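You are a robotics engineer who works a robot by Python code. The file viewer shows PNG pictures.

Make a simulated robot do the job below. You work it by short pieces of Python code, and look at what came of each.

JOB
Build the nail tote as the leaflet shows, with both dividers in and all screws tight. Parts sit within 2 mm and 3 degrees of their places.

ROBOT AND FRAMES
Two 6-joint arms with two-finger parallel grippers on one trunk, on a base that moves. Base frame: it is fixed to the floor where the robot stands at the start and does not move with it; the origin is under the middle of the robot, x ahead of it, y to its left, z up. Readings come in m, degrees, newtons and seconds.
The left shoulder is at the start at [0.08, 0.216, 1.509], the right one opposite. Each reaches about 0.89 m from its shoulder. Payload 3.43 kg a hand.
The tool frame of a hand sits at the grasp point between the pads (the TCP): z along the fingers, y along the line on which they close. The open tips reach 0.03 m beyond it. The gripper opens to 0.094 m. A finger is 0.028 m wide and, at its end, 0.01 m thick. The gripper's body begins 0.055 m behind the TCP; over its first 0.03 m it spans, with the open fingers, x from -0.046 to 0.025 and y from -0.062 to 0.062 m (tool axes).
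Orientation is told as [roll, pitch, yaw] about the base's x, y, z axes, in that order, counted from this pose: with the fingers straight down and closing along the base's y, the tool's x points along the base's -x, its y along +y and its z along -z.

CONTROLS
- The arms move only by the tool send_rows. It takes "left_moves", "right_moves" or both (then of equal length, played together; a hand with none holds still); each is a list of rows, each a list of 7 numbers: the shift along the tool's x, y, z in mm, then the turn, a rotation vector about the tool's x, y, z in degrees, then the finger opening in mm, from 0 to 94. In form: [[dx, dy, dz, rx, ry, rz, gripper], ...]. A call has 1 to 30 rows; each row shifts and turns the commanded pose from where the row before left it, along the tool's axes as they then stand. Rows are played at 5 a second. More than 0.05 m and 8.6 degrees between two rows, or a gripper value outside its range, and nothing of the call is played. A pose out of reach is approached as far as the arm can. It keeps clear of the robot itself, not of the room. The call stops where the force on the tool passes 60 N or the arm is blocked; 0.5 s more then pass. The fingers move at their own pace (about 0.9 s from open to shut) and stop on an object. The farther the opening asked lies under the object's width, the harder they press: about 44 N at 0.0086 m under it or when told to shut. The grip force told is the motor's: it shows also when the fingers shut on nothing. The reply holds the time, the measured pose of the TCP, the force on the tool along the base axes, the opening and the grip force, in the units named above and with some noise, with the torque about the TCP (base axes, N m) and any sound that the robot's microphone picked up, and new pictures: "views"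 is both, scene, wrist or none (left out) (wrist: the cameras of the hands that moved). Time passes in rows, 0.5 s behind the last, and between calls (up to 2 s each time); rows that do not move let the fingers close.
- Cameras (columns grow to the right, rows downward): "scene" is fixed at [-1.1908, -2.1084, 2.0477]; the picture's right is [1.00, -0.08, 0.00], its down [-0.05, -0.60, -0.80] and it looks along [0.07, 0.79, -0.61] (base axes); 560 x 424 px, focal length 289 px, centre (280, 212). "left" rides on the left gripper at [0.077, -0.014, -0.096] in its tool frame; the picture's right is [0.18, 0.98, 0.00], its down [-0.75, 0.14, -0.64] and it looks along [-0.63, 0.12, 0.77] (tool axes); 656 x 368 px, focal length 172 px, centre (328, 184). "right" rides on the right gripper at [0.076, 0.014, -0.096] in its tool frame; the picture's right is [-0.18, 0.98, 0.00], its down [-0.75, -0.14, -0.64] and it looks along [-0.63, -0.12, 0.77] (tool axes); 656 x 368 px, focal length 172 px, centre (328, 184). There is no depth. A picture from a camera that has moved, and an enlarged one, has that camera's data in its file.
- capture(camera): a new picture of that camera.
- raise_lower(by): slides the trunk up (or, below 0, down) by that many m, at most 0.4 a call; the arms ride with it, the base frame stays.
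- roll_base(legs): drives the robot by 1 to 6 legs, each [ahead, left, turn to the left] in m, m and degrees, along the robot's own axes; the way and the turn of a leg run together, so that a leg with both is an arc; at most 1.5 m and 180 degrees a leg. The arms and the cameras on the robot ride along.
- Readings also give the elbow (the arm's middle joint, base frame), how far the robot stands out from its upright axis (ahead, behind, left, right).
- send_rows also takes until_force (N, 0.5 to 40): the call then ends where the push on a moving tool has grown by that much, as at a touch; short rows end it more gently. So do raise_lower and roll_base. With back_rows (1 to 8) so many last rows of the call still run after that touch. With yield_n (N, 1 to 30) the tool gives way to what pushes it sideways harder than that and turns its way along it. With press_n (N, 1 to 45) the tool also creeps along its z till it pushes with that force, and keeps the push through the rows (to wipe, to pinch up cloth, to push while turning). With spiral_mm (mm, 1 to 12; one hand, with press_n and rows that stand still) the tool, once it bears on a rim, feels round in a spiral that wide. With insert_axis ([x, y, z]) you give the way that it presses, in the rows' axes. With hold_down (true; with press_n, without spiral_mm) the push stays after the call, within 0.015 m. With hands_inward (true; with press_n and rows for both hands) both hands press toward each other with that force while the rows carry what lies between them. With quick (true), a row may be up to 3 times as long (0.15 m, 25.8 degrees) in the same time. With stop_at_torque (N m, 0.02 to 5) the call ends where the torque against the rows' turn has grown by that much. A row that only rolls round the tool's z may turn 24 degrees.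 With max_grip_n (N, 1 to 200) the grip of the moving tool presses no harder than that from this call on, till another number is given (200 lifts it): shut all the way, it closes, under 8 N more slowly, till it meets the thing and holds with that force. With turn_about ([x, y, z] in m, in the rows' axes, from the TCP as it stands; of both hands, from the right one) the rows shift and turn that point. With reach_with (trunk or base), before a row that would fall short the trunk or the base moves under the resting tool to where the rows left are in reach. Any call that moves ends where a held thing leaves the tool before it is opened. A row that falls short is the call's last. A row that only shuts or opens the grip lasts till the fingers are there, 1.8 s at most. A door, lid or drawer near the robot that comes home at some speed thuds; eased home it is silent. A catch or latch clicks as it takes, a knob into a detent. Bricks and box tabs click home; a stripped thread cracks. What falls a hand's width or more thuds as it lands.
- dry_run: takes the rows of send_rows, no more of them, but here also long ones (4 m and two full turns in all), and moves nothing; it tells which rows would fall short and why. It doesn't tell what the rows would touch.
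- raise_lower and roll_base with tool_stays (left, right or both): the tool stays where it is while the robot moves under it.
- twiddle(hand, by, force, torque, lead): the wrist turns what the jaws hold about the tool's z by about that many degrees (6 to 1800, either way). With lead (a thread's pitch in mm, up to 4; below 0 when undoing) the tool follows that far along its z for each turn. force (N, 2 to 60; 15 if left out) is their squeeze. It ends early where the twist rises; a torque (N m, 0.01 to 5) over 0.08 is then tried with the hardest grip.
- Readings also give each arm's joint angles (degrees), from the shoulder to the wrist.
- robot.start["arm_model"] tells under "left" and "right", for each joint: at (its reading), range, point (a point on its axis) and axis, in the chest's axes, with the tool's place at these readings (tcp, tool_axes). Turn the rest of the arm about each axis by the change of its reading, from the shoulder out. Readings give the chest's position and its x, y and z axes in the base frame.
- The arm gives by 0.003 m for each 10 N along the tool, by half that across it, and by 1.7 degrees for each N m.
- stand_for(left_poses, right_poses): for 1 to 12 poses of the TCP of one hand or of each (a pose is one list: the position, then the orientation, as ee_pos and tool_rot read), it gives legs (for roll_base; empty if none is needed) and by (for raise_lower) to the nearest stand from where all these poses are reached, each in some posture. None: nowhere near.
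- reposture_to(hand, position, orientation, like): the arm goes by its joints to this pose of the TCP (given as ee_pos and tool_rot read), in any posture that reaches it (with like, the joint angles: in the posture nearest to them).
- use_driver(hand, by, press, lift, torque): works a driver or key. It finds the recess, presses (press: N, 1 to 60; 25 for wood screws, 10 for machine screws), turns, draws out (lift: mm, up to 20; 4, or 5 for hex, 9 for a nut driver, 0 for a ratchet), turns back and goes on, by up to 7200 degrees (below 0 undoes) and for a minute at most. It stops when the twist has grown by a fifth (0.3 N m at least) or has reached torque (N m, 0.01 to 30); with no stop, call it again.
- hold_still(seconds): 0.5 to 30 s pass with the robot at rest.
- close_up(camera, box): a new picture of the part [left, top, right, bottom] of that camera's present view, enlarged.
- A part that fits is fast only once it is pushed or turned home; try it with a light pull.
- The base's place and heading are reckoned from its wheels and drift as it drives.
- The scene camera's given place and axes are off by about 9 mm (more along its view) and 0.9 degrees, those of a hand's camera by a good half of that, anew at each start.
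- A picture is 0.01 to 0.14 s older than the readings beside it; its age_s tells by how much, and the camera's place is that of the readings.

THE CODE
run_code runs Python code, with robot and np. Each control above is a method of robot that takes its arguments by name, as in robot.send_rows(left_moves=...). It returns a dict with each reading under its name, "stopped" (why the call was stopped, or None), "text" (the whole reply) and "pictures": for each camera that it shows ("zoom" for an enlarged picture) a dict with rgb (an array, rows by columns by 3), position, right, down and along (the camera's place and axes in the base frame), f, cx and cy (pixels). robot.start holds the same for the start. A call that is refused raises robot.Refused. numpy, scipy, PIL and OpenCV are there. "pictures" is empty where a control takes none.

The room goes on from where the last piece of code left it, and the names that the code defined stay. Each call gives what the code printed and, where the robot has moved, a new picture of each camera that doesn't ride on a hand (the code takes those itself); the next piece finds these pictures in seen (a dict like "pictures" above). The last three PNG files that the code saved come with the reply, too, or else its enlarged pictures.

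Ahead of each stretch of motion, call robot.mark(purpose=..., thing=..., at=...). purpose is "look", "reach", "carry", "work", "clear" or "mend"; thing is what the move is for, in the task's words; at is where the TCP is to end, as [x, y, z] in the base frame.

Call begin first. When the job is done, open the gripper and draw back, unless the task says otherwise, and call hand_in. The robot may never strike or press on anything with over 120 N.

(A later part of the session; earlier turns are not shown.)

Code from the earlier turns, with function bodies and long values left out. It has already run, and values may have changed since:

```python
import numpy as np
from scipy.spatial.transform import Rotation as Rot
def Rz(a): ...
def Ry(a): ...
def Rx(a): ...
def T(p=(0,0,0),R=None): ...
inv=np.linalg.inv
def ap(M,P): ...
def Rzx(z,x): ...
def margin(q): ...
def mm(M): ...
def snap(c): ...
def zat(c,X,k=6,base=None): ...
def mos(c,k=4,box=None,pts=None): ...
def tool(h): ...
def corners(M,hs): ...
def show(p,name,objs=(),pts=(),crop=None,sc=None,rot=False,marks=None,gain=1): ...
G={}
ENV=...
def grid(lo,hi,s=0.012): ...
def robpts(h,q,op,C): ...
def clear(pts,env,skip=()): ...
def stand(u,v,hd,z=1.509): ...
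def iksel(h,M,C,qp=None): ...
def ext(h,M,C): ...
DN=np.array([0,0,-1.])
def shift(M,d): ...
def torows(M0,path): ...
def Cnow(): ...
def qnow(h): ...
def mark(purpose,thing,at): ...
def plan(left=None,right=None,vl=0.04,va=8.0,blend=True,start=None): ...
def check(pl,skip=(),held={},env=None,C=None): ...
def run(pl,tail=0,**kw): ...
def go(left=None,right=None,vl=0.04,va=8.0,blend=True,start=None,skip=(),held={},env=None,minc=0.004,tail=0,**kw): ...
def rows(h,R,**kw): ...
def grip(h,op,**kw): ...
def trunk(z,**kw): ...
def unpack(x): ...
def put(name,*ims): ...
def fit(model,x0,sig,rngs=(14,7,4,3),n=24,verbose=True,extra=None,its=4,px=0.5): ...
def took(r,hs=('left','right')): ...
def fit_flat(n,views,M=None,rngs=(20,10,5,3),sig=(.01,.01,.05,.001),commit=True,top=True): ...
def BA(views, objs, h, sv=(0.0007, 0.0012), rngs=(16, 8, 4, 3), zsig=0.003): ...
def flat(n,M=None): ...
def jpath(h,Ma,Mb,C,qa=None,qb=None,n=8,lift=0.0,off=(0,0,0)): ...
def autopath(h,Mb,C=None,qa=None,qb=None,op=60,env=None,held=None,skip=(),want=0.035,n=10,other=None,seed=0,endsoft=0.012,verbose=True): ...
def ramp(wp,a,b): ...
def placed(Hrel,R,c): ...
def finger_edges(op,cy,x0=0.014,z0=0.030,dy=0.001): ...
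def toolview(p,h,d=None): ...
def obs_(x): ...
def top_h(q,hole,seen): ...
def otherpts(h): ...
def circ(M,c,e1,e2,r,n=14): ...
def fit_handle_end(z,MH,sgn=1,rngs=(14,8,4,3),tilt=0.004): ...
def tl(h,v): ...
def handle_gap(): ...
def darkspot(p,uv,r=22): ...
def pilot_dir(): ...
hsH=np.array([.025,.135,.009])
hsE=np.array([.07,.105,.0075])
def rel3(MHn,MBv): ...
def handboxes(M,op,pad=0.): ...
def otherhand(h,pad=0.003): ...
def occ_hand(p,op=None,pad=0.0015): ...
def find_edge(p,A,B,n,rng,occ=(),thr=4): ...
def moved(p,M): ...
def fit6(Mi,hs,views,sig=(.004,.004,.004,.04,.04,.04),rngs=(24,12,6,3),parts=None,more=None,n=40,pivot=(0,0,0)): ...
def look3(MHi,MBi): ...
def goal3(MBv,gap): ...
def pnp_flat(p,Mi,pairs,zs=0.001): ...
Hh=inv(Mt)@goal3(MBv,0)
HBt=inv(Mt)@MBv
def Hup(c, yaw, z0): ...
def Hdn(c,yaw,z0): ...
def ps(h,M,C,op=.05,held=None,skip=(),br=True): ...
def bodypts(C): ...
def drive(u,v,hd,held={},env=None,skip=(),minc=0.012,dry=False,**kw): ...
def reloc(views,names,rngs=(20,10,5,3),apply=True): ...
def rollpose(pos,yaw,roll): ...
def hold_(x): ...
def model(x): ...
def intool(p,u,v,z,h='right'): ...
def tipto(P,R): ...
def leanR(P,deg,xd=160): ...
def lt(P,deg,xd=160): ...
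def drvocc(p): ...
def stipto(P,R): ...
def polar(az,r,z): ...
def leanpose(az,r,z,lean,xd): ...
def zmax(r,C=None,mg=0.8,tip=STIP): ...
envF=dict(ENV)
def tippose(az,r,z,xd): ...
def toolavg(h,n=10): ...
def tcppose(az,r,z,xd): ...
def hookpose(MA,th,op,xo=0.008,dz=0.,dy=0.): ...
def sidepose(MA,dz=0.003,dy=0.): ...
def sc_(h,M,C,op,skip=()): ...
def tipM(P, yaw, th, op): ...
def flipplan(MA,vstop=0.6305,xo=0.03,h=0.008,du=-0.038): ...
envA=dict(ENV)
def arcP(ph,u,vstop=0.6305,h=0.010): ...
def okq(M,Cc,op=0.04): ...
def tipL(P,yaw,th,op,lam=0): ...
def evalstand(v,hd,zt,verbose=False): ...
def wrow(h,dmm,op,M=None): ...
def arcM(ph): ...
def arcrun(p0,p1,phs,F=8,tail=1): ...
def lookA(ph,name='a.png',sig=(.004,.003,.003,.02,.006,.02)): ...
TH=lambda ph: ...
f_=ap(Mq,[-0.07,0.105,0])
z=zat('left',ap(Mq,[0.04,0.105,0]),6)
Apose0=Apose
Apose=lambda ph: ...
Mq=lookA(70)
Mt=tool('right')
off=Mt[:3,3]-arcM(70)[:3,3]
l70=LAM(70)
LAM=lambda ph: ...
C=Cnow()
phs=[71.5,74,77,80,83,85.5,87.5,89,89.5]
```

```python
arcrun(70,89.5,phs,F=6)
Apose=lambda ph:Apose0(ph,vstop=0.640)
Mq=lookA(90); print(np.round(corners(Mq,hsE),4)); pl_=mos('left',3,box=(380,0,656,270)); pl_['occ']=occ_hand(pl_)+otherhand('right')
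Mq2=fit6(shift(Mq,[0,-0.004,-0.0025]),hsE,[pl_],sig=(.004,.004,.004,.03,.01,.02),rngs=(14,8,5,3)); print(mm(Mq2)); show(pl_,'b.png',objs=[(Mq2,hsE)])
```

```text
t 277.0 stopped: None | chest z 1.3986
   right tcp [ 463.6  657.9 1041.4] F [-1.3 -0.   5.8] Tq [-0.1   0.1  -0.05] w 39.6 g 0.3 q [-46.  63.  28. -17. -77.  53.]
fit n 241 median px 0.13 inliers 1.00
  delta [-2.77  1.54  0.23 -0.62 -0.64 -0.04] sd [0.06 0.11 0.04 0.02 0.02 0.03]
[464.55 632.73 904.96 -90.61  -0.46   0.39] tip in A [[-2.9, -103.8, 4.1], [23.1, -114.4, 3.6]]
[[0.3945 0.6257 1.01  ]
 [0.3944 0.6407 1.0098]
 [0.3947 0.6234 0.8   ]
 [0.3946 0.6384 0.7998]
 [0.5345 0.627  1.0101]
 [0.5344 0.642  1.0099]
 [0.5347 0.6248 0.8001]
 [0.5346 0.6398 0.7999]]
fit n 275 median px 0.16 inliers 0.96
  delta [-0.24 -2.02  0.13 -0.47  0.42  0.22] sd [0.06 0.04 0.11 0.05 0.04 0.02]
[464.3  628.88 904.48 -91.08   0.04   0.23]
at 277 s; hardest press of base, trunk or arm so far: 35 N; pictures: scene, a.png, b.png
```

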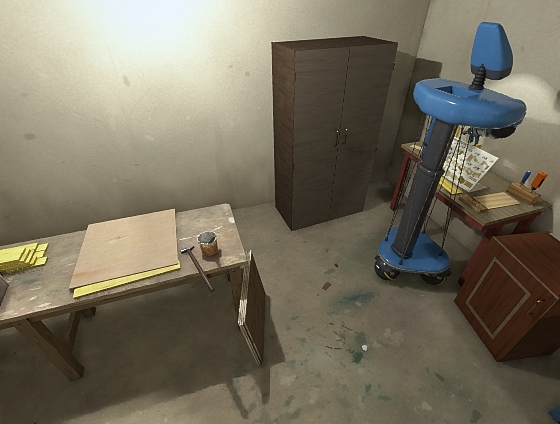

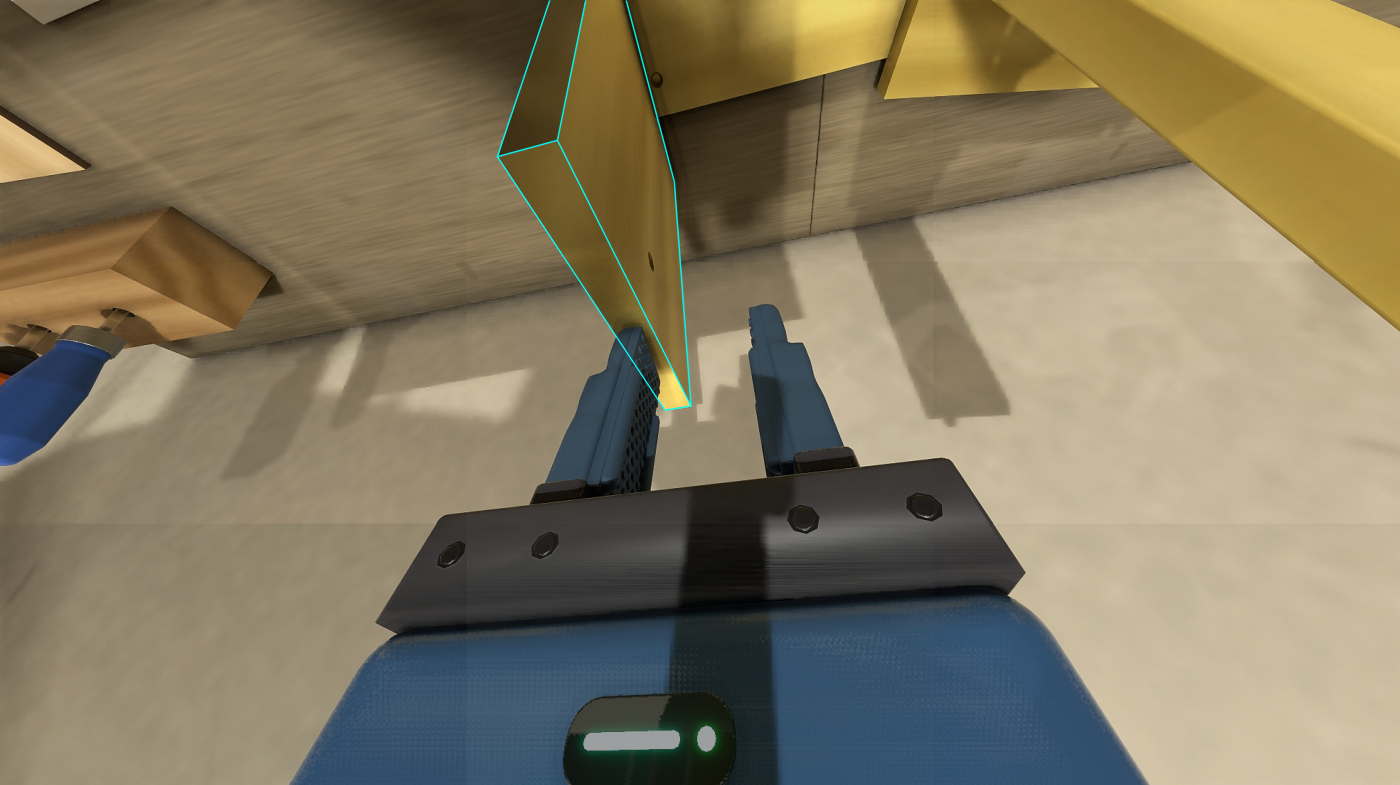

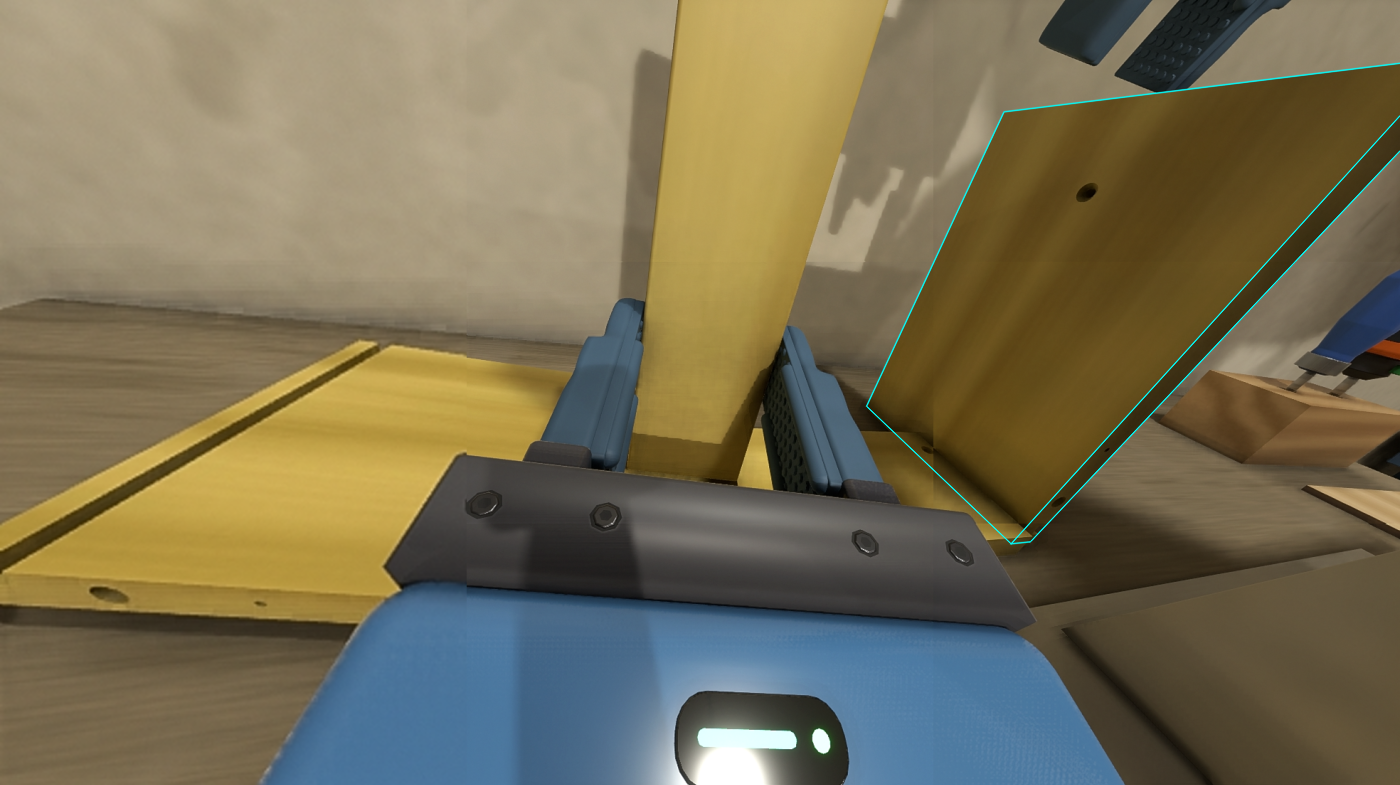

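```python
Mt=tool('right'); R_=Mt[:3,:3].T
rows('right',[wrow('right',d,40,Mt) for d in ([0,-2,0.5],[0,0,3],[0,0,6],[4,-11,2],[8,-11,0],[6,0,-10],[2,0,-14])])
Apose=lambda ph:Apose0(ph,u=0.4645,vstop=0.639,yaw=0.3)
Mq=lookA(90)
MA2=Mq.copy()
def pinchM(MA,xo=0.03,dep=0.025): return MA@T((xo,-0.105+dep,0),Rzx([0,1,0],[-1,0,0]))
ML=tool('left'); MHn=ML@Hh
def Agoal(MH,gap=0.): return MH@T((0.080,-0.1425-gap,0),np.array([[0,1,0],[0,0,-1],[-1,0,0.]]))
print(np.round(Agoal(MHn),3)); print(np.round(pinchM(Agoal(MHn)),3))
for v,zt in ((0.583,1.445),(0.55,1.445),(0.583,1.46)):
    Cc=stand(-0.126,v,0,zt); print(v,zt,[sc_('right',M,Cc,0.02,['H','B']) for M in (pinchM(MA2),pinchM(Agoal(MHn)),pinchM(Agoal(MHn,0.03)))],ext('left',ML,Cc),np.round(iksel('left',ML,Cc,qnow('left'))))
```

```text
t 279.6 stopped: None | chest z 1.3986
   right tcp [ 486.9  633.  1027. ] F [-0.7  0.4  0.2] Tq [-0.02  0.01 -0.02] w 39.5 g 0.0 q [-43.  61.  28. -17. -75.  50.]
fit n 195 median px 0.08 inliers 0.94
  delta [ 2.12  1.21 -1.17  0.15 -0.36 -0.44] sd [0.15 0.09 0.03 0.01 0.02 0.07]
[466.58 630.34 905.29 -89.84  -0.87   0.17] tip in A [[18.8, -88.9, -17.2], [44.8, -99.3, -17.7]]
[[ 0.984  0.177 -0.014  0.443]
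 [-0.177  0.984  0.002  0.903]
 [ 0.015  0.     1.     1.107]
 [ 0.     0.     0.     1.   ]]
[[-0.984 -0.014  0.177  0.458]
 [ 0.177  0.002  0.984  0.819]
 [-0.015  1.     0.     1.107]
 [ 0.     0.     0.     1.   ]]
0.583 1.445 [(array([-25.8963,  44.9468,  47.3271,  -0.051 , -91.8075,  25.233 ]), (0.0648, ('cam', 'leaf'))), (array([-28.0612,  30.1266,  58.8062,  90.8634, -51.7452,  -2.2059]), (-0.0031, ('fore', 'leaf'))), (array([-28.0896,  29.5343,  65.1909,  86.3005, -51.8603,   5.1653]), (0.0143, ('fore', 'leaf')))] 0.6523918580147453 [ 14.   2.  47. 150. -55.  22.]
0.55 1.445 [(array([-28.6579,  49.6295,  38.3482,  -0.0735, -87.5143,  27.9992]), (0.0648, ('cam', 'leaf'))), (array([-31.1122,  33.8306,  52.4816,  93.2585, -48.7916,  -5.7529]), (0.0019, ('fore', 'leaf'))), (array([-31.1417,  32.8871,  59.5327,  87.8953, -48.7004,   2.3732]), (0.0189, ('fore', 'leaf')))] 0.6564868545422893 [ 21.   4.  45. 143. -58.  27.]
0.583 1.46 [(array([-25.8963,  45.3927,  43.7811,  -0.051 , -88.7074,  25.2357]), (0.0648, ('cam', 'leaf'))), (array([-28.0612,  30.6681,  55.171 ,  93.297 , -51.8576,  -6.1403]), (0.0026, ('fore', 'leaf'))), (array([-28.0896,  29.7097,  62.2064,  88.5097, -51.7331,   1.5939]), (0.0203, ('fore', 'leaf')))] 0.6661302076871352 [ 14.   5.  39. 152. -60.  19.]
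at 280 s; hardest press of base, trunk or arm so far: 35 N; pictures: scene, a.png
```

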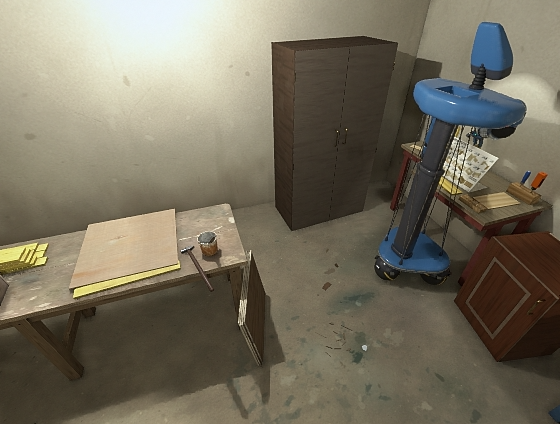

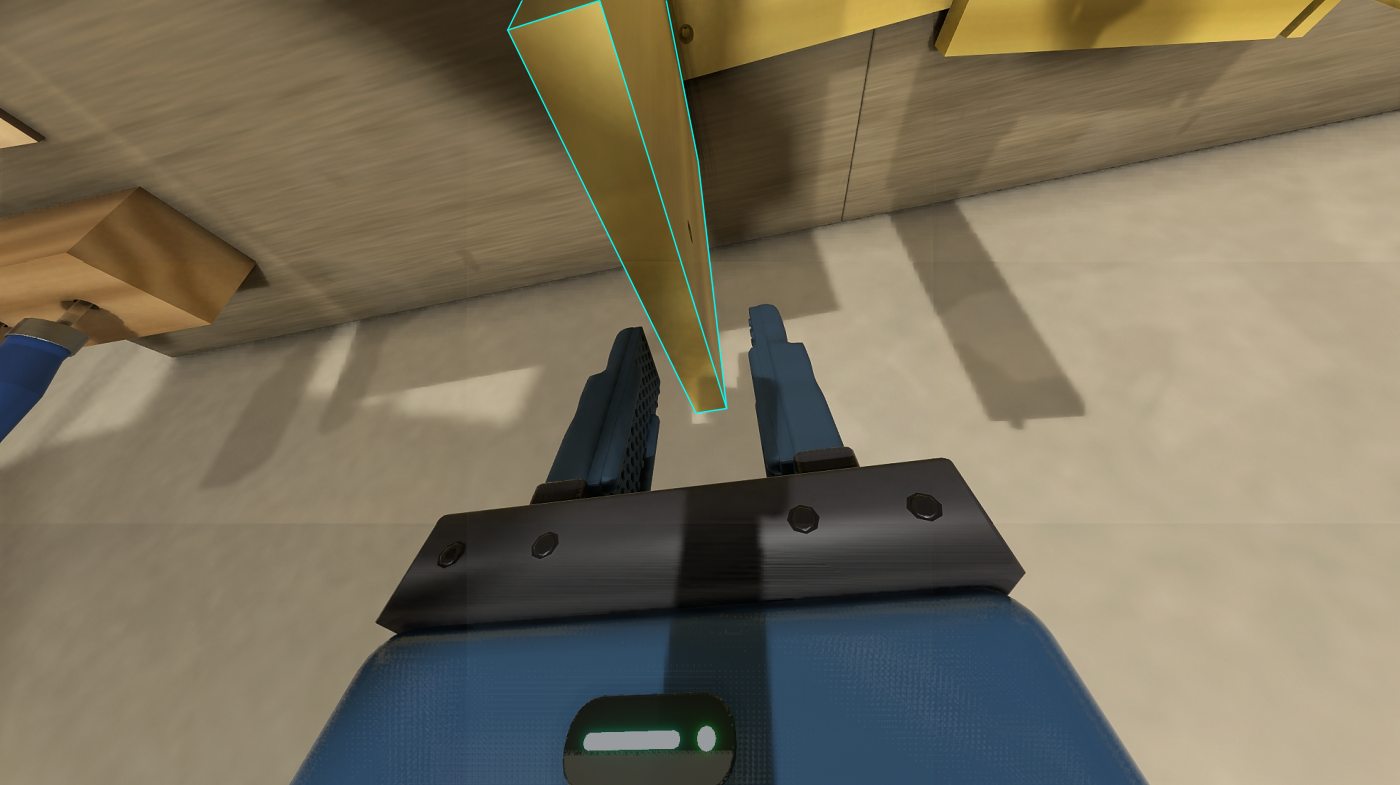

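```python
def pinchM(MA,xo=0.03,dep=0.025,lam=0): return MA@T((xo,-0.105+dep,0),Rzx([0,1,0],[-1,0,0]))@T(R=Ry(lam))
print(pinchM(MA2,lam=8)[:3,2])
out=[]
for v in (0.48,0.51,0.54,0.57,0.60):
  for hd in (-5,0,5):
    for zt in (1.44,1.455,1.47):
      Cc=stand(-0.126,v,hd,zt)
      for yaw in (-10,-5,0,5):
        for uf in (0.43,0.445):
          MH=Hdn((uf,0.825),yaw,0.815); Ml=MH@inv(Hh)
          if ext('left',Ml,Cc)>0.672: continue
          ql=iksel('left',Ml,Cc,np.array([20,3,45,140,-55,25.]))
          if margin(ql)<3: continue
          for lam in (0,8):
            if ext('right',pinchM(MA2,lam=lam),Cc)>0.674 or ext('right',pinchM(Agoal(MH),lam=lam),Cc)>0.672: continue
            o=sc_('right',pinchM(Agoal(MH),lam=lam),Cc,0.02,['H','B'])
            if o: out.append((o[1][0],v,hd,zt,yaw,uf,lam,int(ql[3]),round(ext('left',Ml,Cc),3)))
out.sort(reverse=True); [print(o) for o in out[:14]]; print([o for o in out if o[6]==0][:8])
```

```text
[-0.1315  0.0011 -0.9913]
(0.0243, 0.51, 5, 1.44, 0, 0.43, 0, 155, np.float64(0.653))
(0.0235, 0.54, 0, 1.44, -5, 0.445, 0, 150, np.float64(0.651))
(0.0222, 0.57, 0, 1.455, -5, 0.445, 0, 158, np.float64(0.661))
(0.0207, 0.51, 5, 1.44, -5, 0.445, 0, 147, np.float64(0.663))
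(0.0205, 0.57, 5, 1.44, -5, 0.445, 8, 159, np.float64(0.655))
(0.0195, 0.57, 5, 1.455, -5, 0.43, 8, 160, np.float64(0.663))
(0.0195, 0.57, 0, 1.47, -5, 0.43, 0, 158, np.float64(0.669))
(0.0189, 0.54, 5, 1.455, -5, 0.445, 0, 155, np.float64(0.672))
(0.0188, 0.51, 5, 1.455, -5, 0.43, 0, 147, np.float64(0.67))
(0.0161, 0.57, 5, 1.455, -10, 0.445, 8, 151, np.float64(0.672))
(0.0123, 0.57, 0, 1.44, -5, 0.445, 0, 157, np.float64(0.648))
(0.0119, 0.6, -5, 1.455, -10, 0.445, 0, 152, np.float64(0.655))
(0.0117, 0.54, 0, 1.44, -5, 0.43, 0, 148, np.float64(0.645))
(0.0114, 0.57, 0, 1.455, -5, 0.43, 0, 157, np.float64(0.656))
[(0.0243, 0.51, 5, 1.44, 0, 0.43, 0, 155, np.float64(0.653)), (0.0235, 0.54, 0, 1.44, -5, 0.445, 0, 150, np.float64(0.651)), (0.0222, 0.57, 0, 1.455, -5, 0.445, 0, 158, np.float64(0.661)), (0.0207, 0.51, 5, 1.44, -5, 0.445, 0, 147, np.float64(0.663)), (0.0195, 0.57, 0, 1.47, -5, 0.43, 0, 158, np.float64(0.669)), (0.0189, 0.54, 5, 1.455, -5, 0.445, 0, 155, np.float64(0.672)), (0.0188, 0.51, 5, 1.455, -5, 0.43, 0, 147, np.float64(0.67)), (0.0123, 0.57, 0, 1.44, -5, 0.445, 0, 157, np.float64(0.648))]
at 280 s; hardest press of base, trunk or arm so far: 35 N; pictures: none, as the robot has not moved
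```

```python
MHp=Hdn((0.438,0.827),-5,0.815); Mlp=MHp@inv(Hh); ML=tool('left')
mark('reach','second end panel',pinchM(MA2))
rows('left',[wrow('left',[0,0,4],0,ML)]*2+[wrow('left',[0,0,2],0,ML)])
go(left=[shift(Mlp,[0,0,0.005])],vl=0.01,va=3,skip=[])
Mt=tool('right'); C=Cnow()
for t in np.linspace(0,1,4):
    Ci=stand(-0.126,C[1,3]+(0.565-C[1,3])*t,4*(1-t),1.40); q=iksel('right',Mt,Ci,qnow('right')); print(np.round(q),clear(robpts('right',q,0.04,Ci),ENV),np.round(iksel('left',tool('left'),Ci,qnow('left'))))
```

```text
t 280.4 stopped: None | chest z 1.3985
   left tcp [408.9 825.6 887.4] F [ 0.1  0.4 -3.9] Tq [-0.16  0.11  0.01] w 49.4 g 43.4 q [ 42.  17.  39. 118. -68.  48.]
left 3 rows; margin 37.8 (0, array([ 42.,  17.,  40., 119., -67.,  48.])) max step 3 ext 0.665 clear (0.0138, ('wrist', 'b2'), 2) end q [ 40.  15.  43. 122. -62.  46.]
   arms apart (0.1808, ('fing', 'fing'), 0)
t 281.4 stopped: None | chest z 1.3987
   left tcp [413.1 829.4 886.8] F [ 0.6  0.3 -3.1] Tq [-0.17  0.12 -0.03] w 49.4 g 43.7 q [ 40.  15.  42. 123. -62.  46.]
[-43.  62.  27. -17. -74.  50.] (0.0278, ('cam', 'leaf')) [ 40.  16.  41. 123. -63.  45.]
[-40.  48.  55. -15. -86.  42.] (0.0278, ('cam', 'leaf')) [ 34.   6.  55. 128. -55.  45.]
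[-36.  40.  70. -13. -92.  36.] (0.0278, ('cam', 'leaf')) [ 25.  -1.  63. 136. -48.  39.]
[-32.  34.  80. -11. -95.  29.] (0.0278, ('cam', 'leaf')) [ 14.  -6.  68. 151. -41.  26.]
at 281 s; hardest press of base, trunk or arm so far: 35 N; pictures: scene
```

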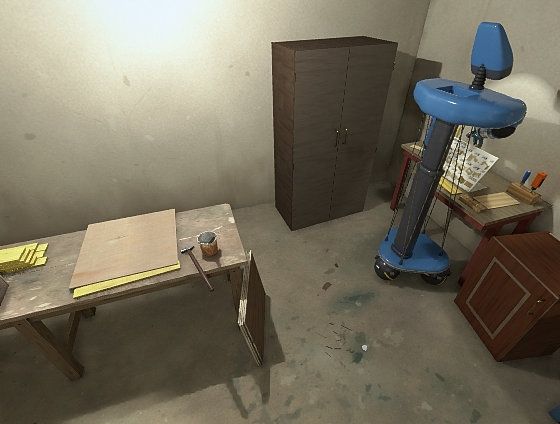

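```python
drive(-0.126,0.565,0,minc=-1,tool_stays='both')
trunk(1.458,tool_stays='both')
Mq=lookA(90)
```

```text
drive leg [0.005 0.202] -3.9 chord [0.012 0.201] worst (0.0066, ('wrist', 'b2'), 'left', np.float64(0.92))
t 285.8 stopped: None | chest z 1.3995
   left tcp [415.8 822.8 887.3] F [ 0.6 -0.2 -3.3] Tq [-0.19  0.06  0.03] w 49.4 g 43.2 q [ 14.  -5.  68. 150. -40.  27.]
   right tcp [ 487.9  630.  1025.8] F [ 0.7  0.1 -0.3] Tq [ 0.02 -0.01  0.  ] w 39.5 g 0.0 q [-32.  34.  80. -12. -95.  30.]
   base now [-126.38  562.23 1399.5    -0.05    0.03   -0.21]
t 287.5 stopped: None | chest z 1.4565
   left tcp [416.  822.4 886.9] F [ 1.5  0.1 -2.8] Tq [-0.16  0.13  0.01] w 49.4 g 43.8 q [ 14.   3.  45. 157. -54.  17.]
   right tcp [ 488.5  628.5 1024.8] F [-0.2 -0.7  0.3] Tq [ 0.01  0.02 -0.01] w 39.5 g 0.1 q [-32.  32.  73. -12. -86.  31.]
fit n 165 median px 0.37 inliers 0.85
  delta [-14.29  -9.48   1.53   0.27   1.99   6.19] sd [0.21 0.14 0.05 0.02 0.03 0.09]
[450.16 632.96 915.98 -89.64   6.19   3.53] tip in A [[28.6, -79.7, -22.9], [53.2, -93.1, -22.6]]
at 287 s; hardest press of base, trunk or arm so far: 35 N; pictures: scene, a.png
```

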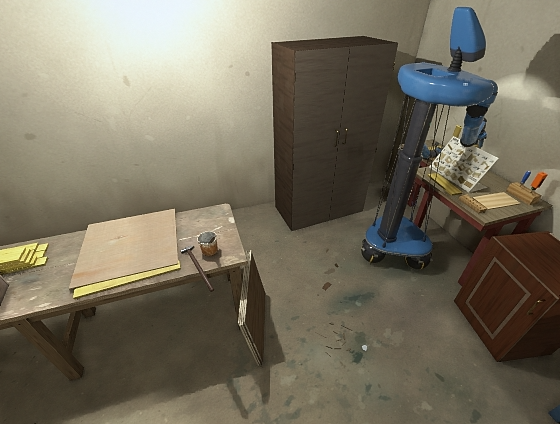

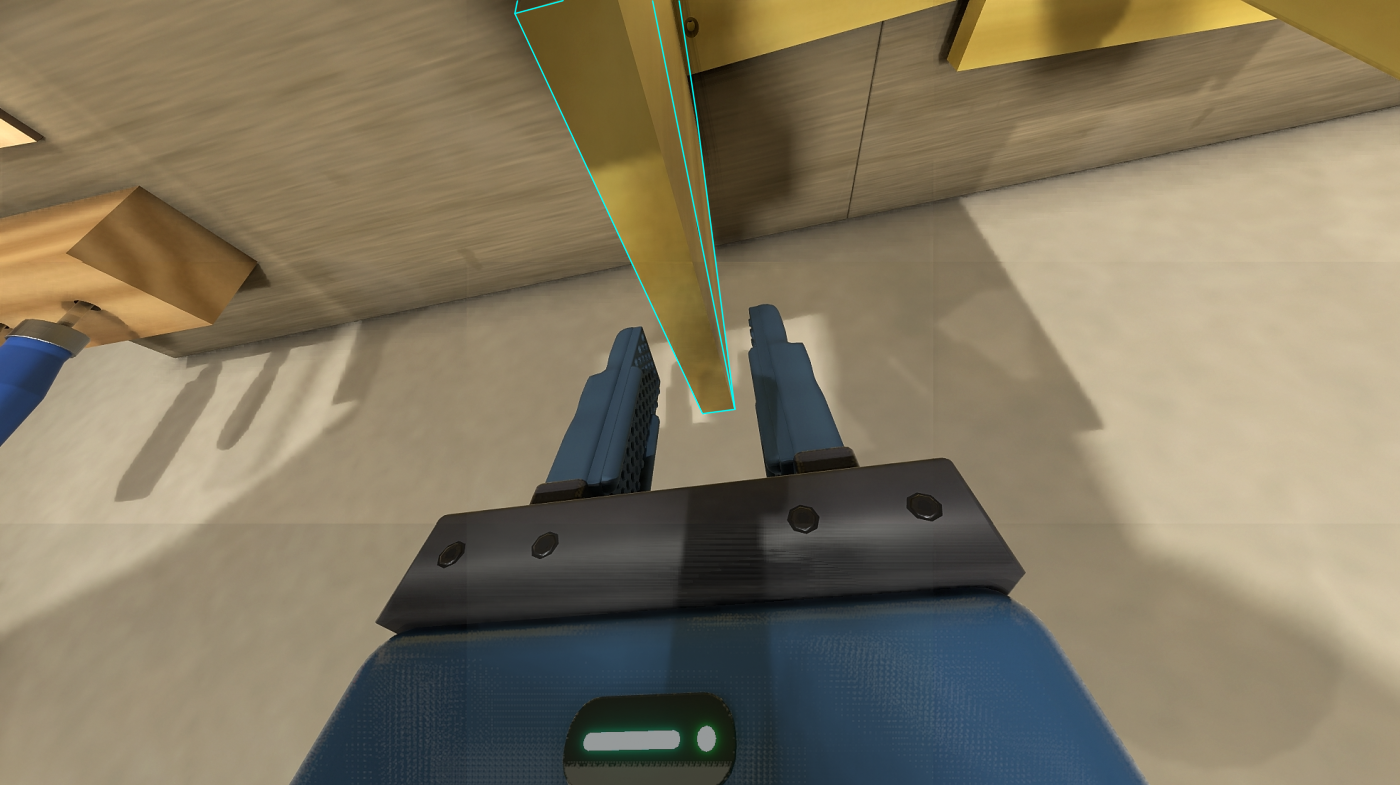

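```python
pm=mos('right',3); pm['occ']=occ_hand(pm)
MA2=fit6(T(MA2[:3,3],Rz(0.5)@Rx(-90)),hsE,[pm],sig=(.002,.002,.001,.002,.002,.01),rngs=(10,6,4,3)); print(mm(MA2)); show(pm,'a.png',objs=[(MA2,hsE)])
yawA=np.degrees(np.arctan2(MA2[1,0],MA2[0,0])); MA2=T(MA2[:3,3],Rz(yawA)@Rx(-90)); print(yawA)
Mp=pinchM(MA2,xo=0.031,dep=0.027); ML=tool('left')
pl=plan(right=[Mp],left=[shift(ML,[0,0,-0.0055])],vl=0.015,va=6); S=check(pl,env={**ENV,'A':(MA2,np.array(hsE))})
```

```text
fit n 189 median px 0.11 inliers 0.96
  delta [-0.13  0.09 -1.07  0.14 -0.11 -0.51] sd [0.15 0.09 0.03 0.01 0.02 0.07]
[466.46 629.26 905.19 -89.86  -0.88   0.08]
0.6126492296344899
left 5 rows; margin 6.8 (4, array([ 14.,   5.,  41., 157., -56.,  16.])) max step 1 ext 0.663 clear (0.0067, ('wrist', 'b2'), 4) end q [ 14.   5.  41. 157. -56.  16.]
right 5 rows; margin 26.8 (2, array([-29.,  41.,  55.,  -4., -88.,  29.])) max step 12 ext 0.671 clear (0.0112, ('fing', 'A'), 0) end q [-28.  50.  35.  -0. -85.  27.]
   arms apart (0.1648, ('fing', 'fing'), 4)
at 287 s; hardest press of base, trunk or arm so far: 35 N; pictures: a.png
```

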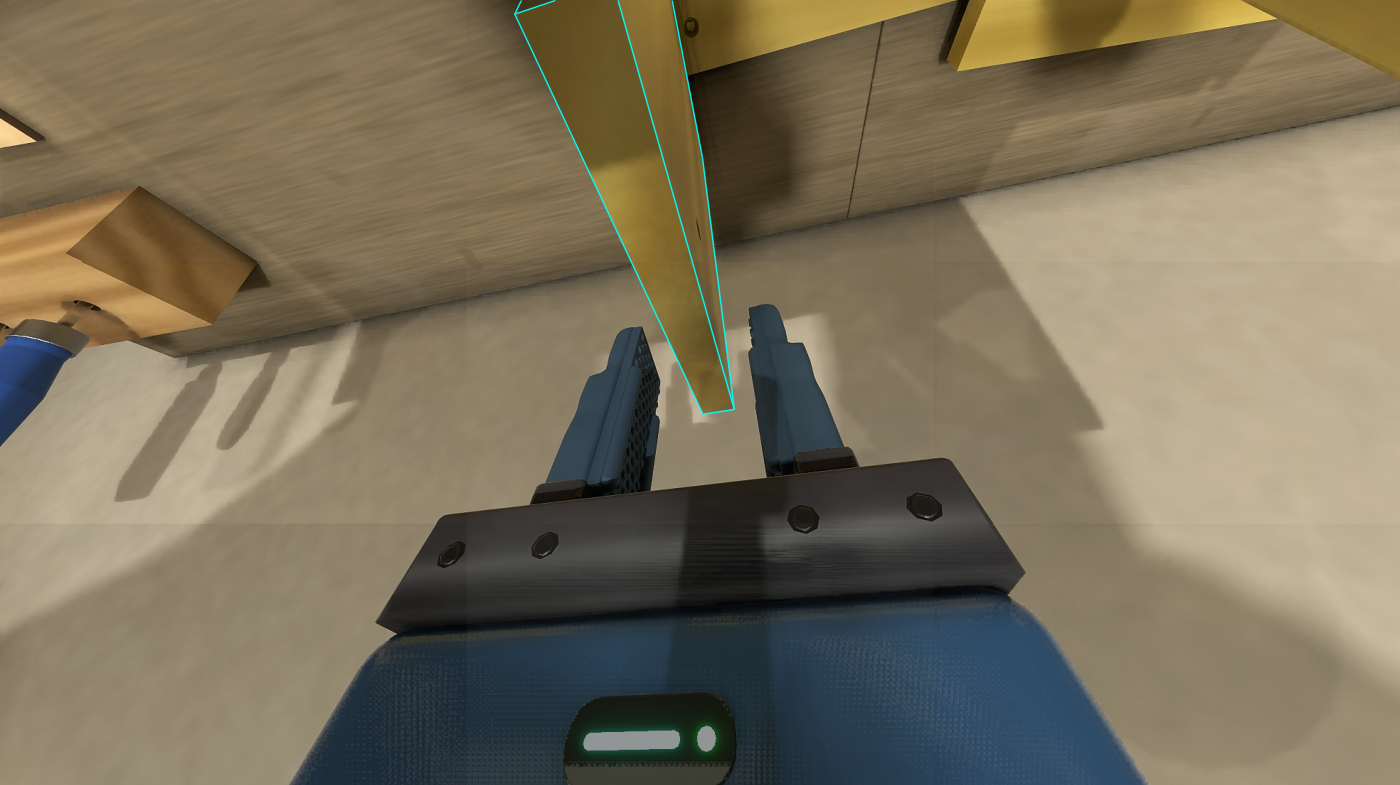

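```python
run(pl); grip('right',0)
pm=mos('right',3); pm['occ']=occ_hand(pm); Mt=tool('right')
MAv=fit6(Mt@inv(Mp)@MA2,hsE,[pm],sig=(.003,.003,.002,.01,.01,.01),rngs=(14,8,5,3)); HAt=inv(Mt)@MAv; print(mm(inv(inv(Mp)@MA2)@HAt)); show(pm,'a.png',objs=[(MAv,hsE)])
```

```text
t 289.5 stopped: None | chest z 1.4568
   left tcp [416.4 821.9 883.7] F [-0.8 -0.4  2.8] Tq [-0.2  -0.18  0.  ] w 49.4 g 43.1 q [ 14.   5.  41. 157. -56.  16.]
   right tcp [497.9 629.6 986.1] F [0.6 0.1 0.5] Tq [-0.05  0.01  0.01] w 39.5 g 0.1 q [-28.  50.  35.  -0. -85.  27.]
t 290.3 stopped: None | chest z 1.4568
   right tcp [497.5 629.  985.7] F [ 0.2 -0.9 -0.2] Tq [-0.07 -0.02  0.  ] w 19.2 g 43.7 q [-28.  50.  35.  -0. -85.  27.]
fit n 145 median px 0.23 inliers 0.95
  delta [-1.47  1.39  0.65  0.01 -0.21 -0.22] sd [0.25 0.11 0.02 0.01 0.03 0.13]
[-1.47  1.39  0.65  0.01 -0.21 -0.22]
at 290 s; hardest press of base, trunk or arm so far: 35 N; pictures: scene, a.png
```

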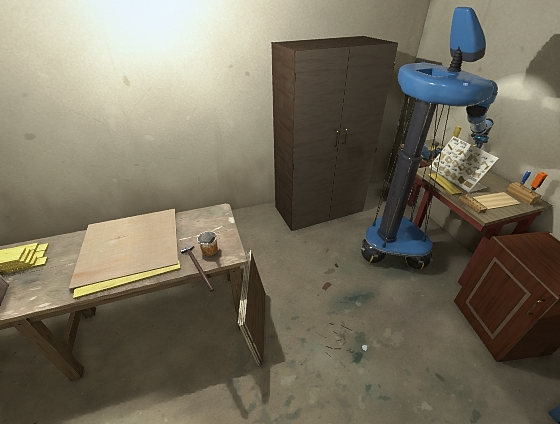

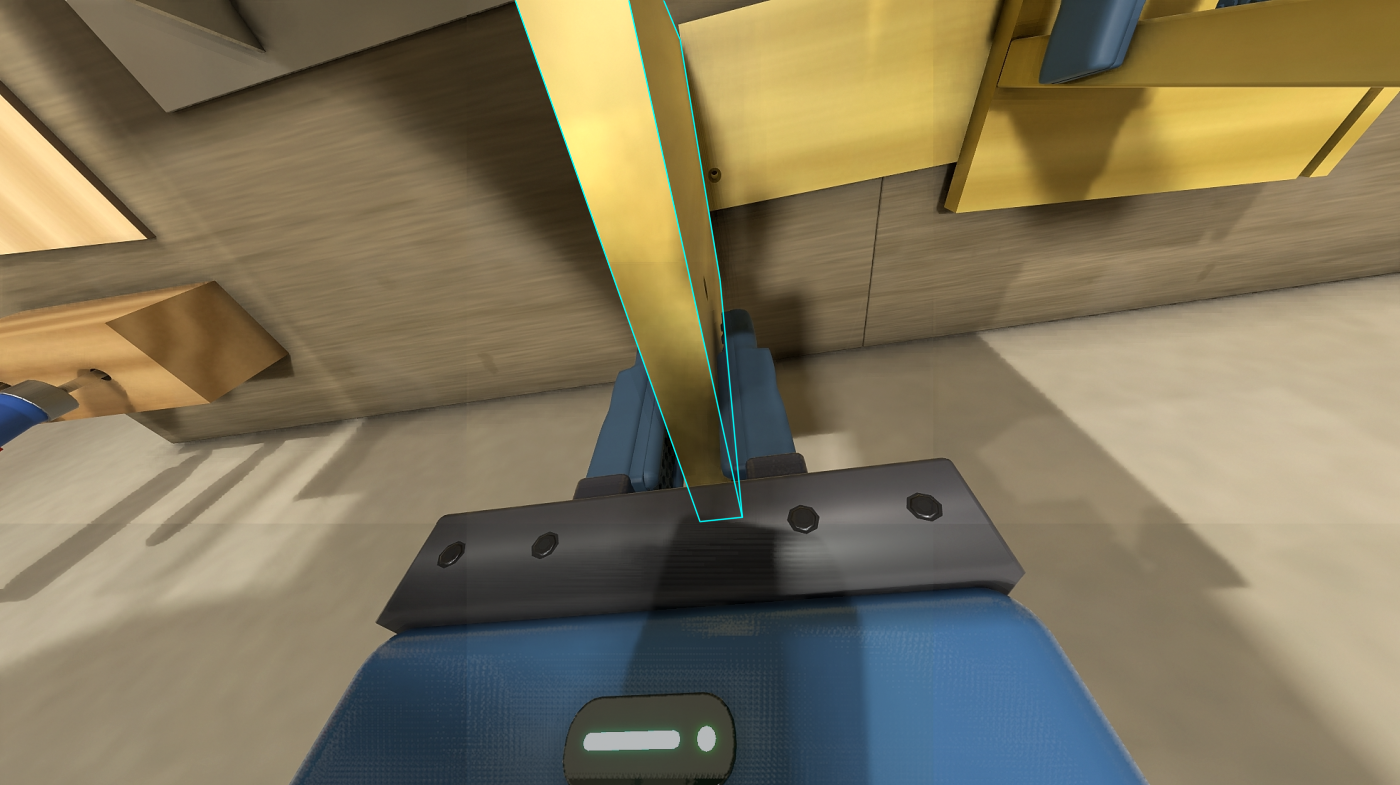

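```python
ML=tool('left'); MHn=ML@Hh; MBn=ML@HBt; envB=dict(ENV); envB['B']=(MBn,np.array(hsE)); envB['H']=(MHn@T((0,-0.005,0)),np.array(hsH)+[0,0.005,0]); envB['side2']=envF['side2']
HAp=ap(HAt,grid(-np.array(hsE),np.array(hsE),0.03))
def level(M):
    yaw=np.degrees(np.arctan2(M[1,0],M[0,0])); return T(M[:3,3],Rz(yaw))
Mgo=level(Agoal(MHn,0.028))@inv(HAt)
def ppose(p,pitch,yaw): return T(p,Rz(yaw)@Rx(pitch)@Rzx(DN,[-1,0,0]))
wp=[shift(tool('right'),[0,-0.002,0.03]),ppose((0.495,0.622,1.07),14,0),ppose((0.495,0.615,1.13),40,-1),ppose((0.492,0.625,1.17),66,-2),ppose((0.485,0.68,1.172),85,-3),ppose((0.475,0.76,1.155),90,-4.5),Mgo]
pl=plan(right=wp,vl=0.035,va=7); S=check(pl,held={'right':HAp},env=envB,skip=[('held','b1'),('held','side2')])
for q,(M,o) in zip(S['right']['qs'],pl[1]['right']):
    print(np.round(q),clear(robpts('right',q,0.02,Cnow()),envB),clear({'A':(ap(M,HAp),0.)},{'H':envB['H']})[0])
```

```text
right 19 rows; margin 14.4 (4, array([ -20.,   41.,   69.,   23., -101.,   26.])) max step 10 ext 0.663 clear (-0.003, ('held', 'H'), 11) end q [-28.  38.  48.  93. -57.  -4.]
   arms apart (0.0816, ('body', 'held'), 4)
[-28.  49.  41.  -0. -90.  27.] (0.0726, ('cam', 'leaf')) 0.1597
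[-26.  46.  51.   3. -95.  26.] (0.0855, ('wrist', 'wall')) 0.1492
[-24.  44.  60.  10. -99.  26.] (0.0864, ('wrist', 'wall')) 0.1303
[ -22.   42.   65.   16. -100.   26.] (0.0872, ('wrist', 'wall')) 0.1117
[ -20.   41.   69.   23. -101.   26.] (0.0877, ('wrist', 'wall')) 0.0936
[ -17.   39.   72.   29. -100.   26.] (0.0883, ('wrist', 'wall')) 0.0764
[-15.  38.  75.  36. -99.  26.] (0.089, ('wrist', 'wall')) 0.0604
[-14.  37.  76.  42. -97.  26.] (0.0872, ('fore', 'leaf')) 0.0439
[-12.  36.  77.  49. -95.  26.] (0.0839, ('fore', 'leaf')) 0.0273
[-11.  35.  77.  55. -92.  25.] (0.0793, ('fore', 'leaf')) 0.0126
[-10.  34.  77.  61. -89.  24.] (0.0745, ('fore', 'leaf')) -0.0016
[-11.  33.  76.  67. -85.  22.] (0.0678, ('fore', 'leaf')) -0.003
[-12.  32.  73.  73. -80.  18.] (0.0588, ('fore', 'leaf')) 0.0124
[-14.  31.  70.  80. -75.  14.] (0.048, ('fore', 'leaf')) 0.0364
[-17.  32.  67.  83. -71.  10.] (0.0423, ('fore', 'leaf')) 0.042
[-20.  32.  63.  86. -66.   7.] (0.0372, ('fore', 'leaf')) 0.0399
[-24.  34.  58.  89. -62.   2.] (0.0272, ('fing', 'H')) 0.0333
[-27.  36.  52.  91. -58.  -2.] (0.0121, ('fing', 'H')) 0.0232
[-28.  38.  48.  93. -57.  -4.] (0.0083, ('fing', 'H')) 0.018
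at 290 s; hardest press of base, trunk or arm so far: 35 N; pictures: none, as the robot has not moved
```

```python
wp=[shift(tool('right'),[0,-0.003,0.03]),ppose((0.495,0.612,1.07),14,0),ppose((0.495,0.592,1.135),38,-1),ppose((0.492,0.59,1.18),64,-2),ppose((0.487,0.63,1.185),84,-3),ppose((0.475,0.75,1.16),90,-4.5),Mgo]
pl=plan(right=wp,vl=0.035,va=7); S=check(pl,held={'right':HAp},env=envB,skip=[('held','b1'),('held','side2')])
cl=[clear({'A':(ap(M,HAp),0.)},{'H':envB['H']})[0] for M,o in pl[1]['right']]; print(cl)
if min(cl)>0.015 and S['right']['clear'][0]>0.007:
    mark('carry','second end panel',level(Agoal(MHn))@inv(HAt)); run(pl)
    pm=mos('right',3); Mt=tool('right'); show(pm,'a.png',objs=[(Mt@HAt,hsE),(MHn,hsH),(MBn,hsE)])
    dtop=ap(MHn,[-0.013,-0.14,0]); z=zat('right',dtop,6); show(z,'b.png',objs=[(Mt@HAt,hsE),(MHn,hsH)])
    s=snap('scene'); show(zat('scene',dtop,10,s),'c.png')
```

```text
right 20 rows; margin 12.5 (5, array([ -15.,   39.,   75.,   31., -102.,   26.])) max step 11 ext 0.663 clear (0.0121, ('fing', 'H'), 19) end q [-28.  38.  48.  93. -57.  -4.]
   arms apart (0.0954, ('body', 'held'), 4)
[0.1604, 0.1523, 0.1373, 0.1224, 0.1077, 0.0941, 0.0809, 0.0664, 0.0528, 0.0413, 0.0275, 0.0153, 0.0304, 0.0466, 0.0479, 0.0475, 0.0436, 0.0351, 0.0237, 0.018]
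t 294.8 stopped: None | chest z 1.4568
   right tcp [ 469.5  815.4 1135.9] F [-0.2 -0.2 -1.7] Tq [-0.17 -0.07  0.01] w 19.1 g 43.7 q [-28.  38.  49.  92. -57.  -4.]
at 295 s; hardest press of base, trunk or arm so far: 35 N; pictures: scene, a.png, b.png, c.png
```

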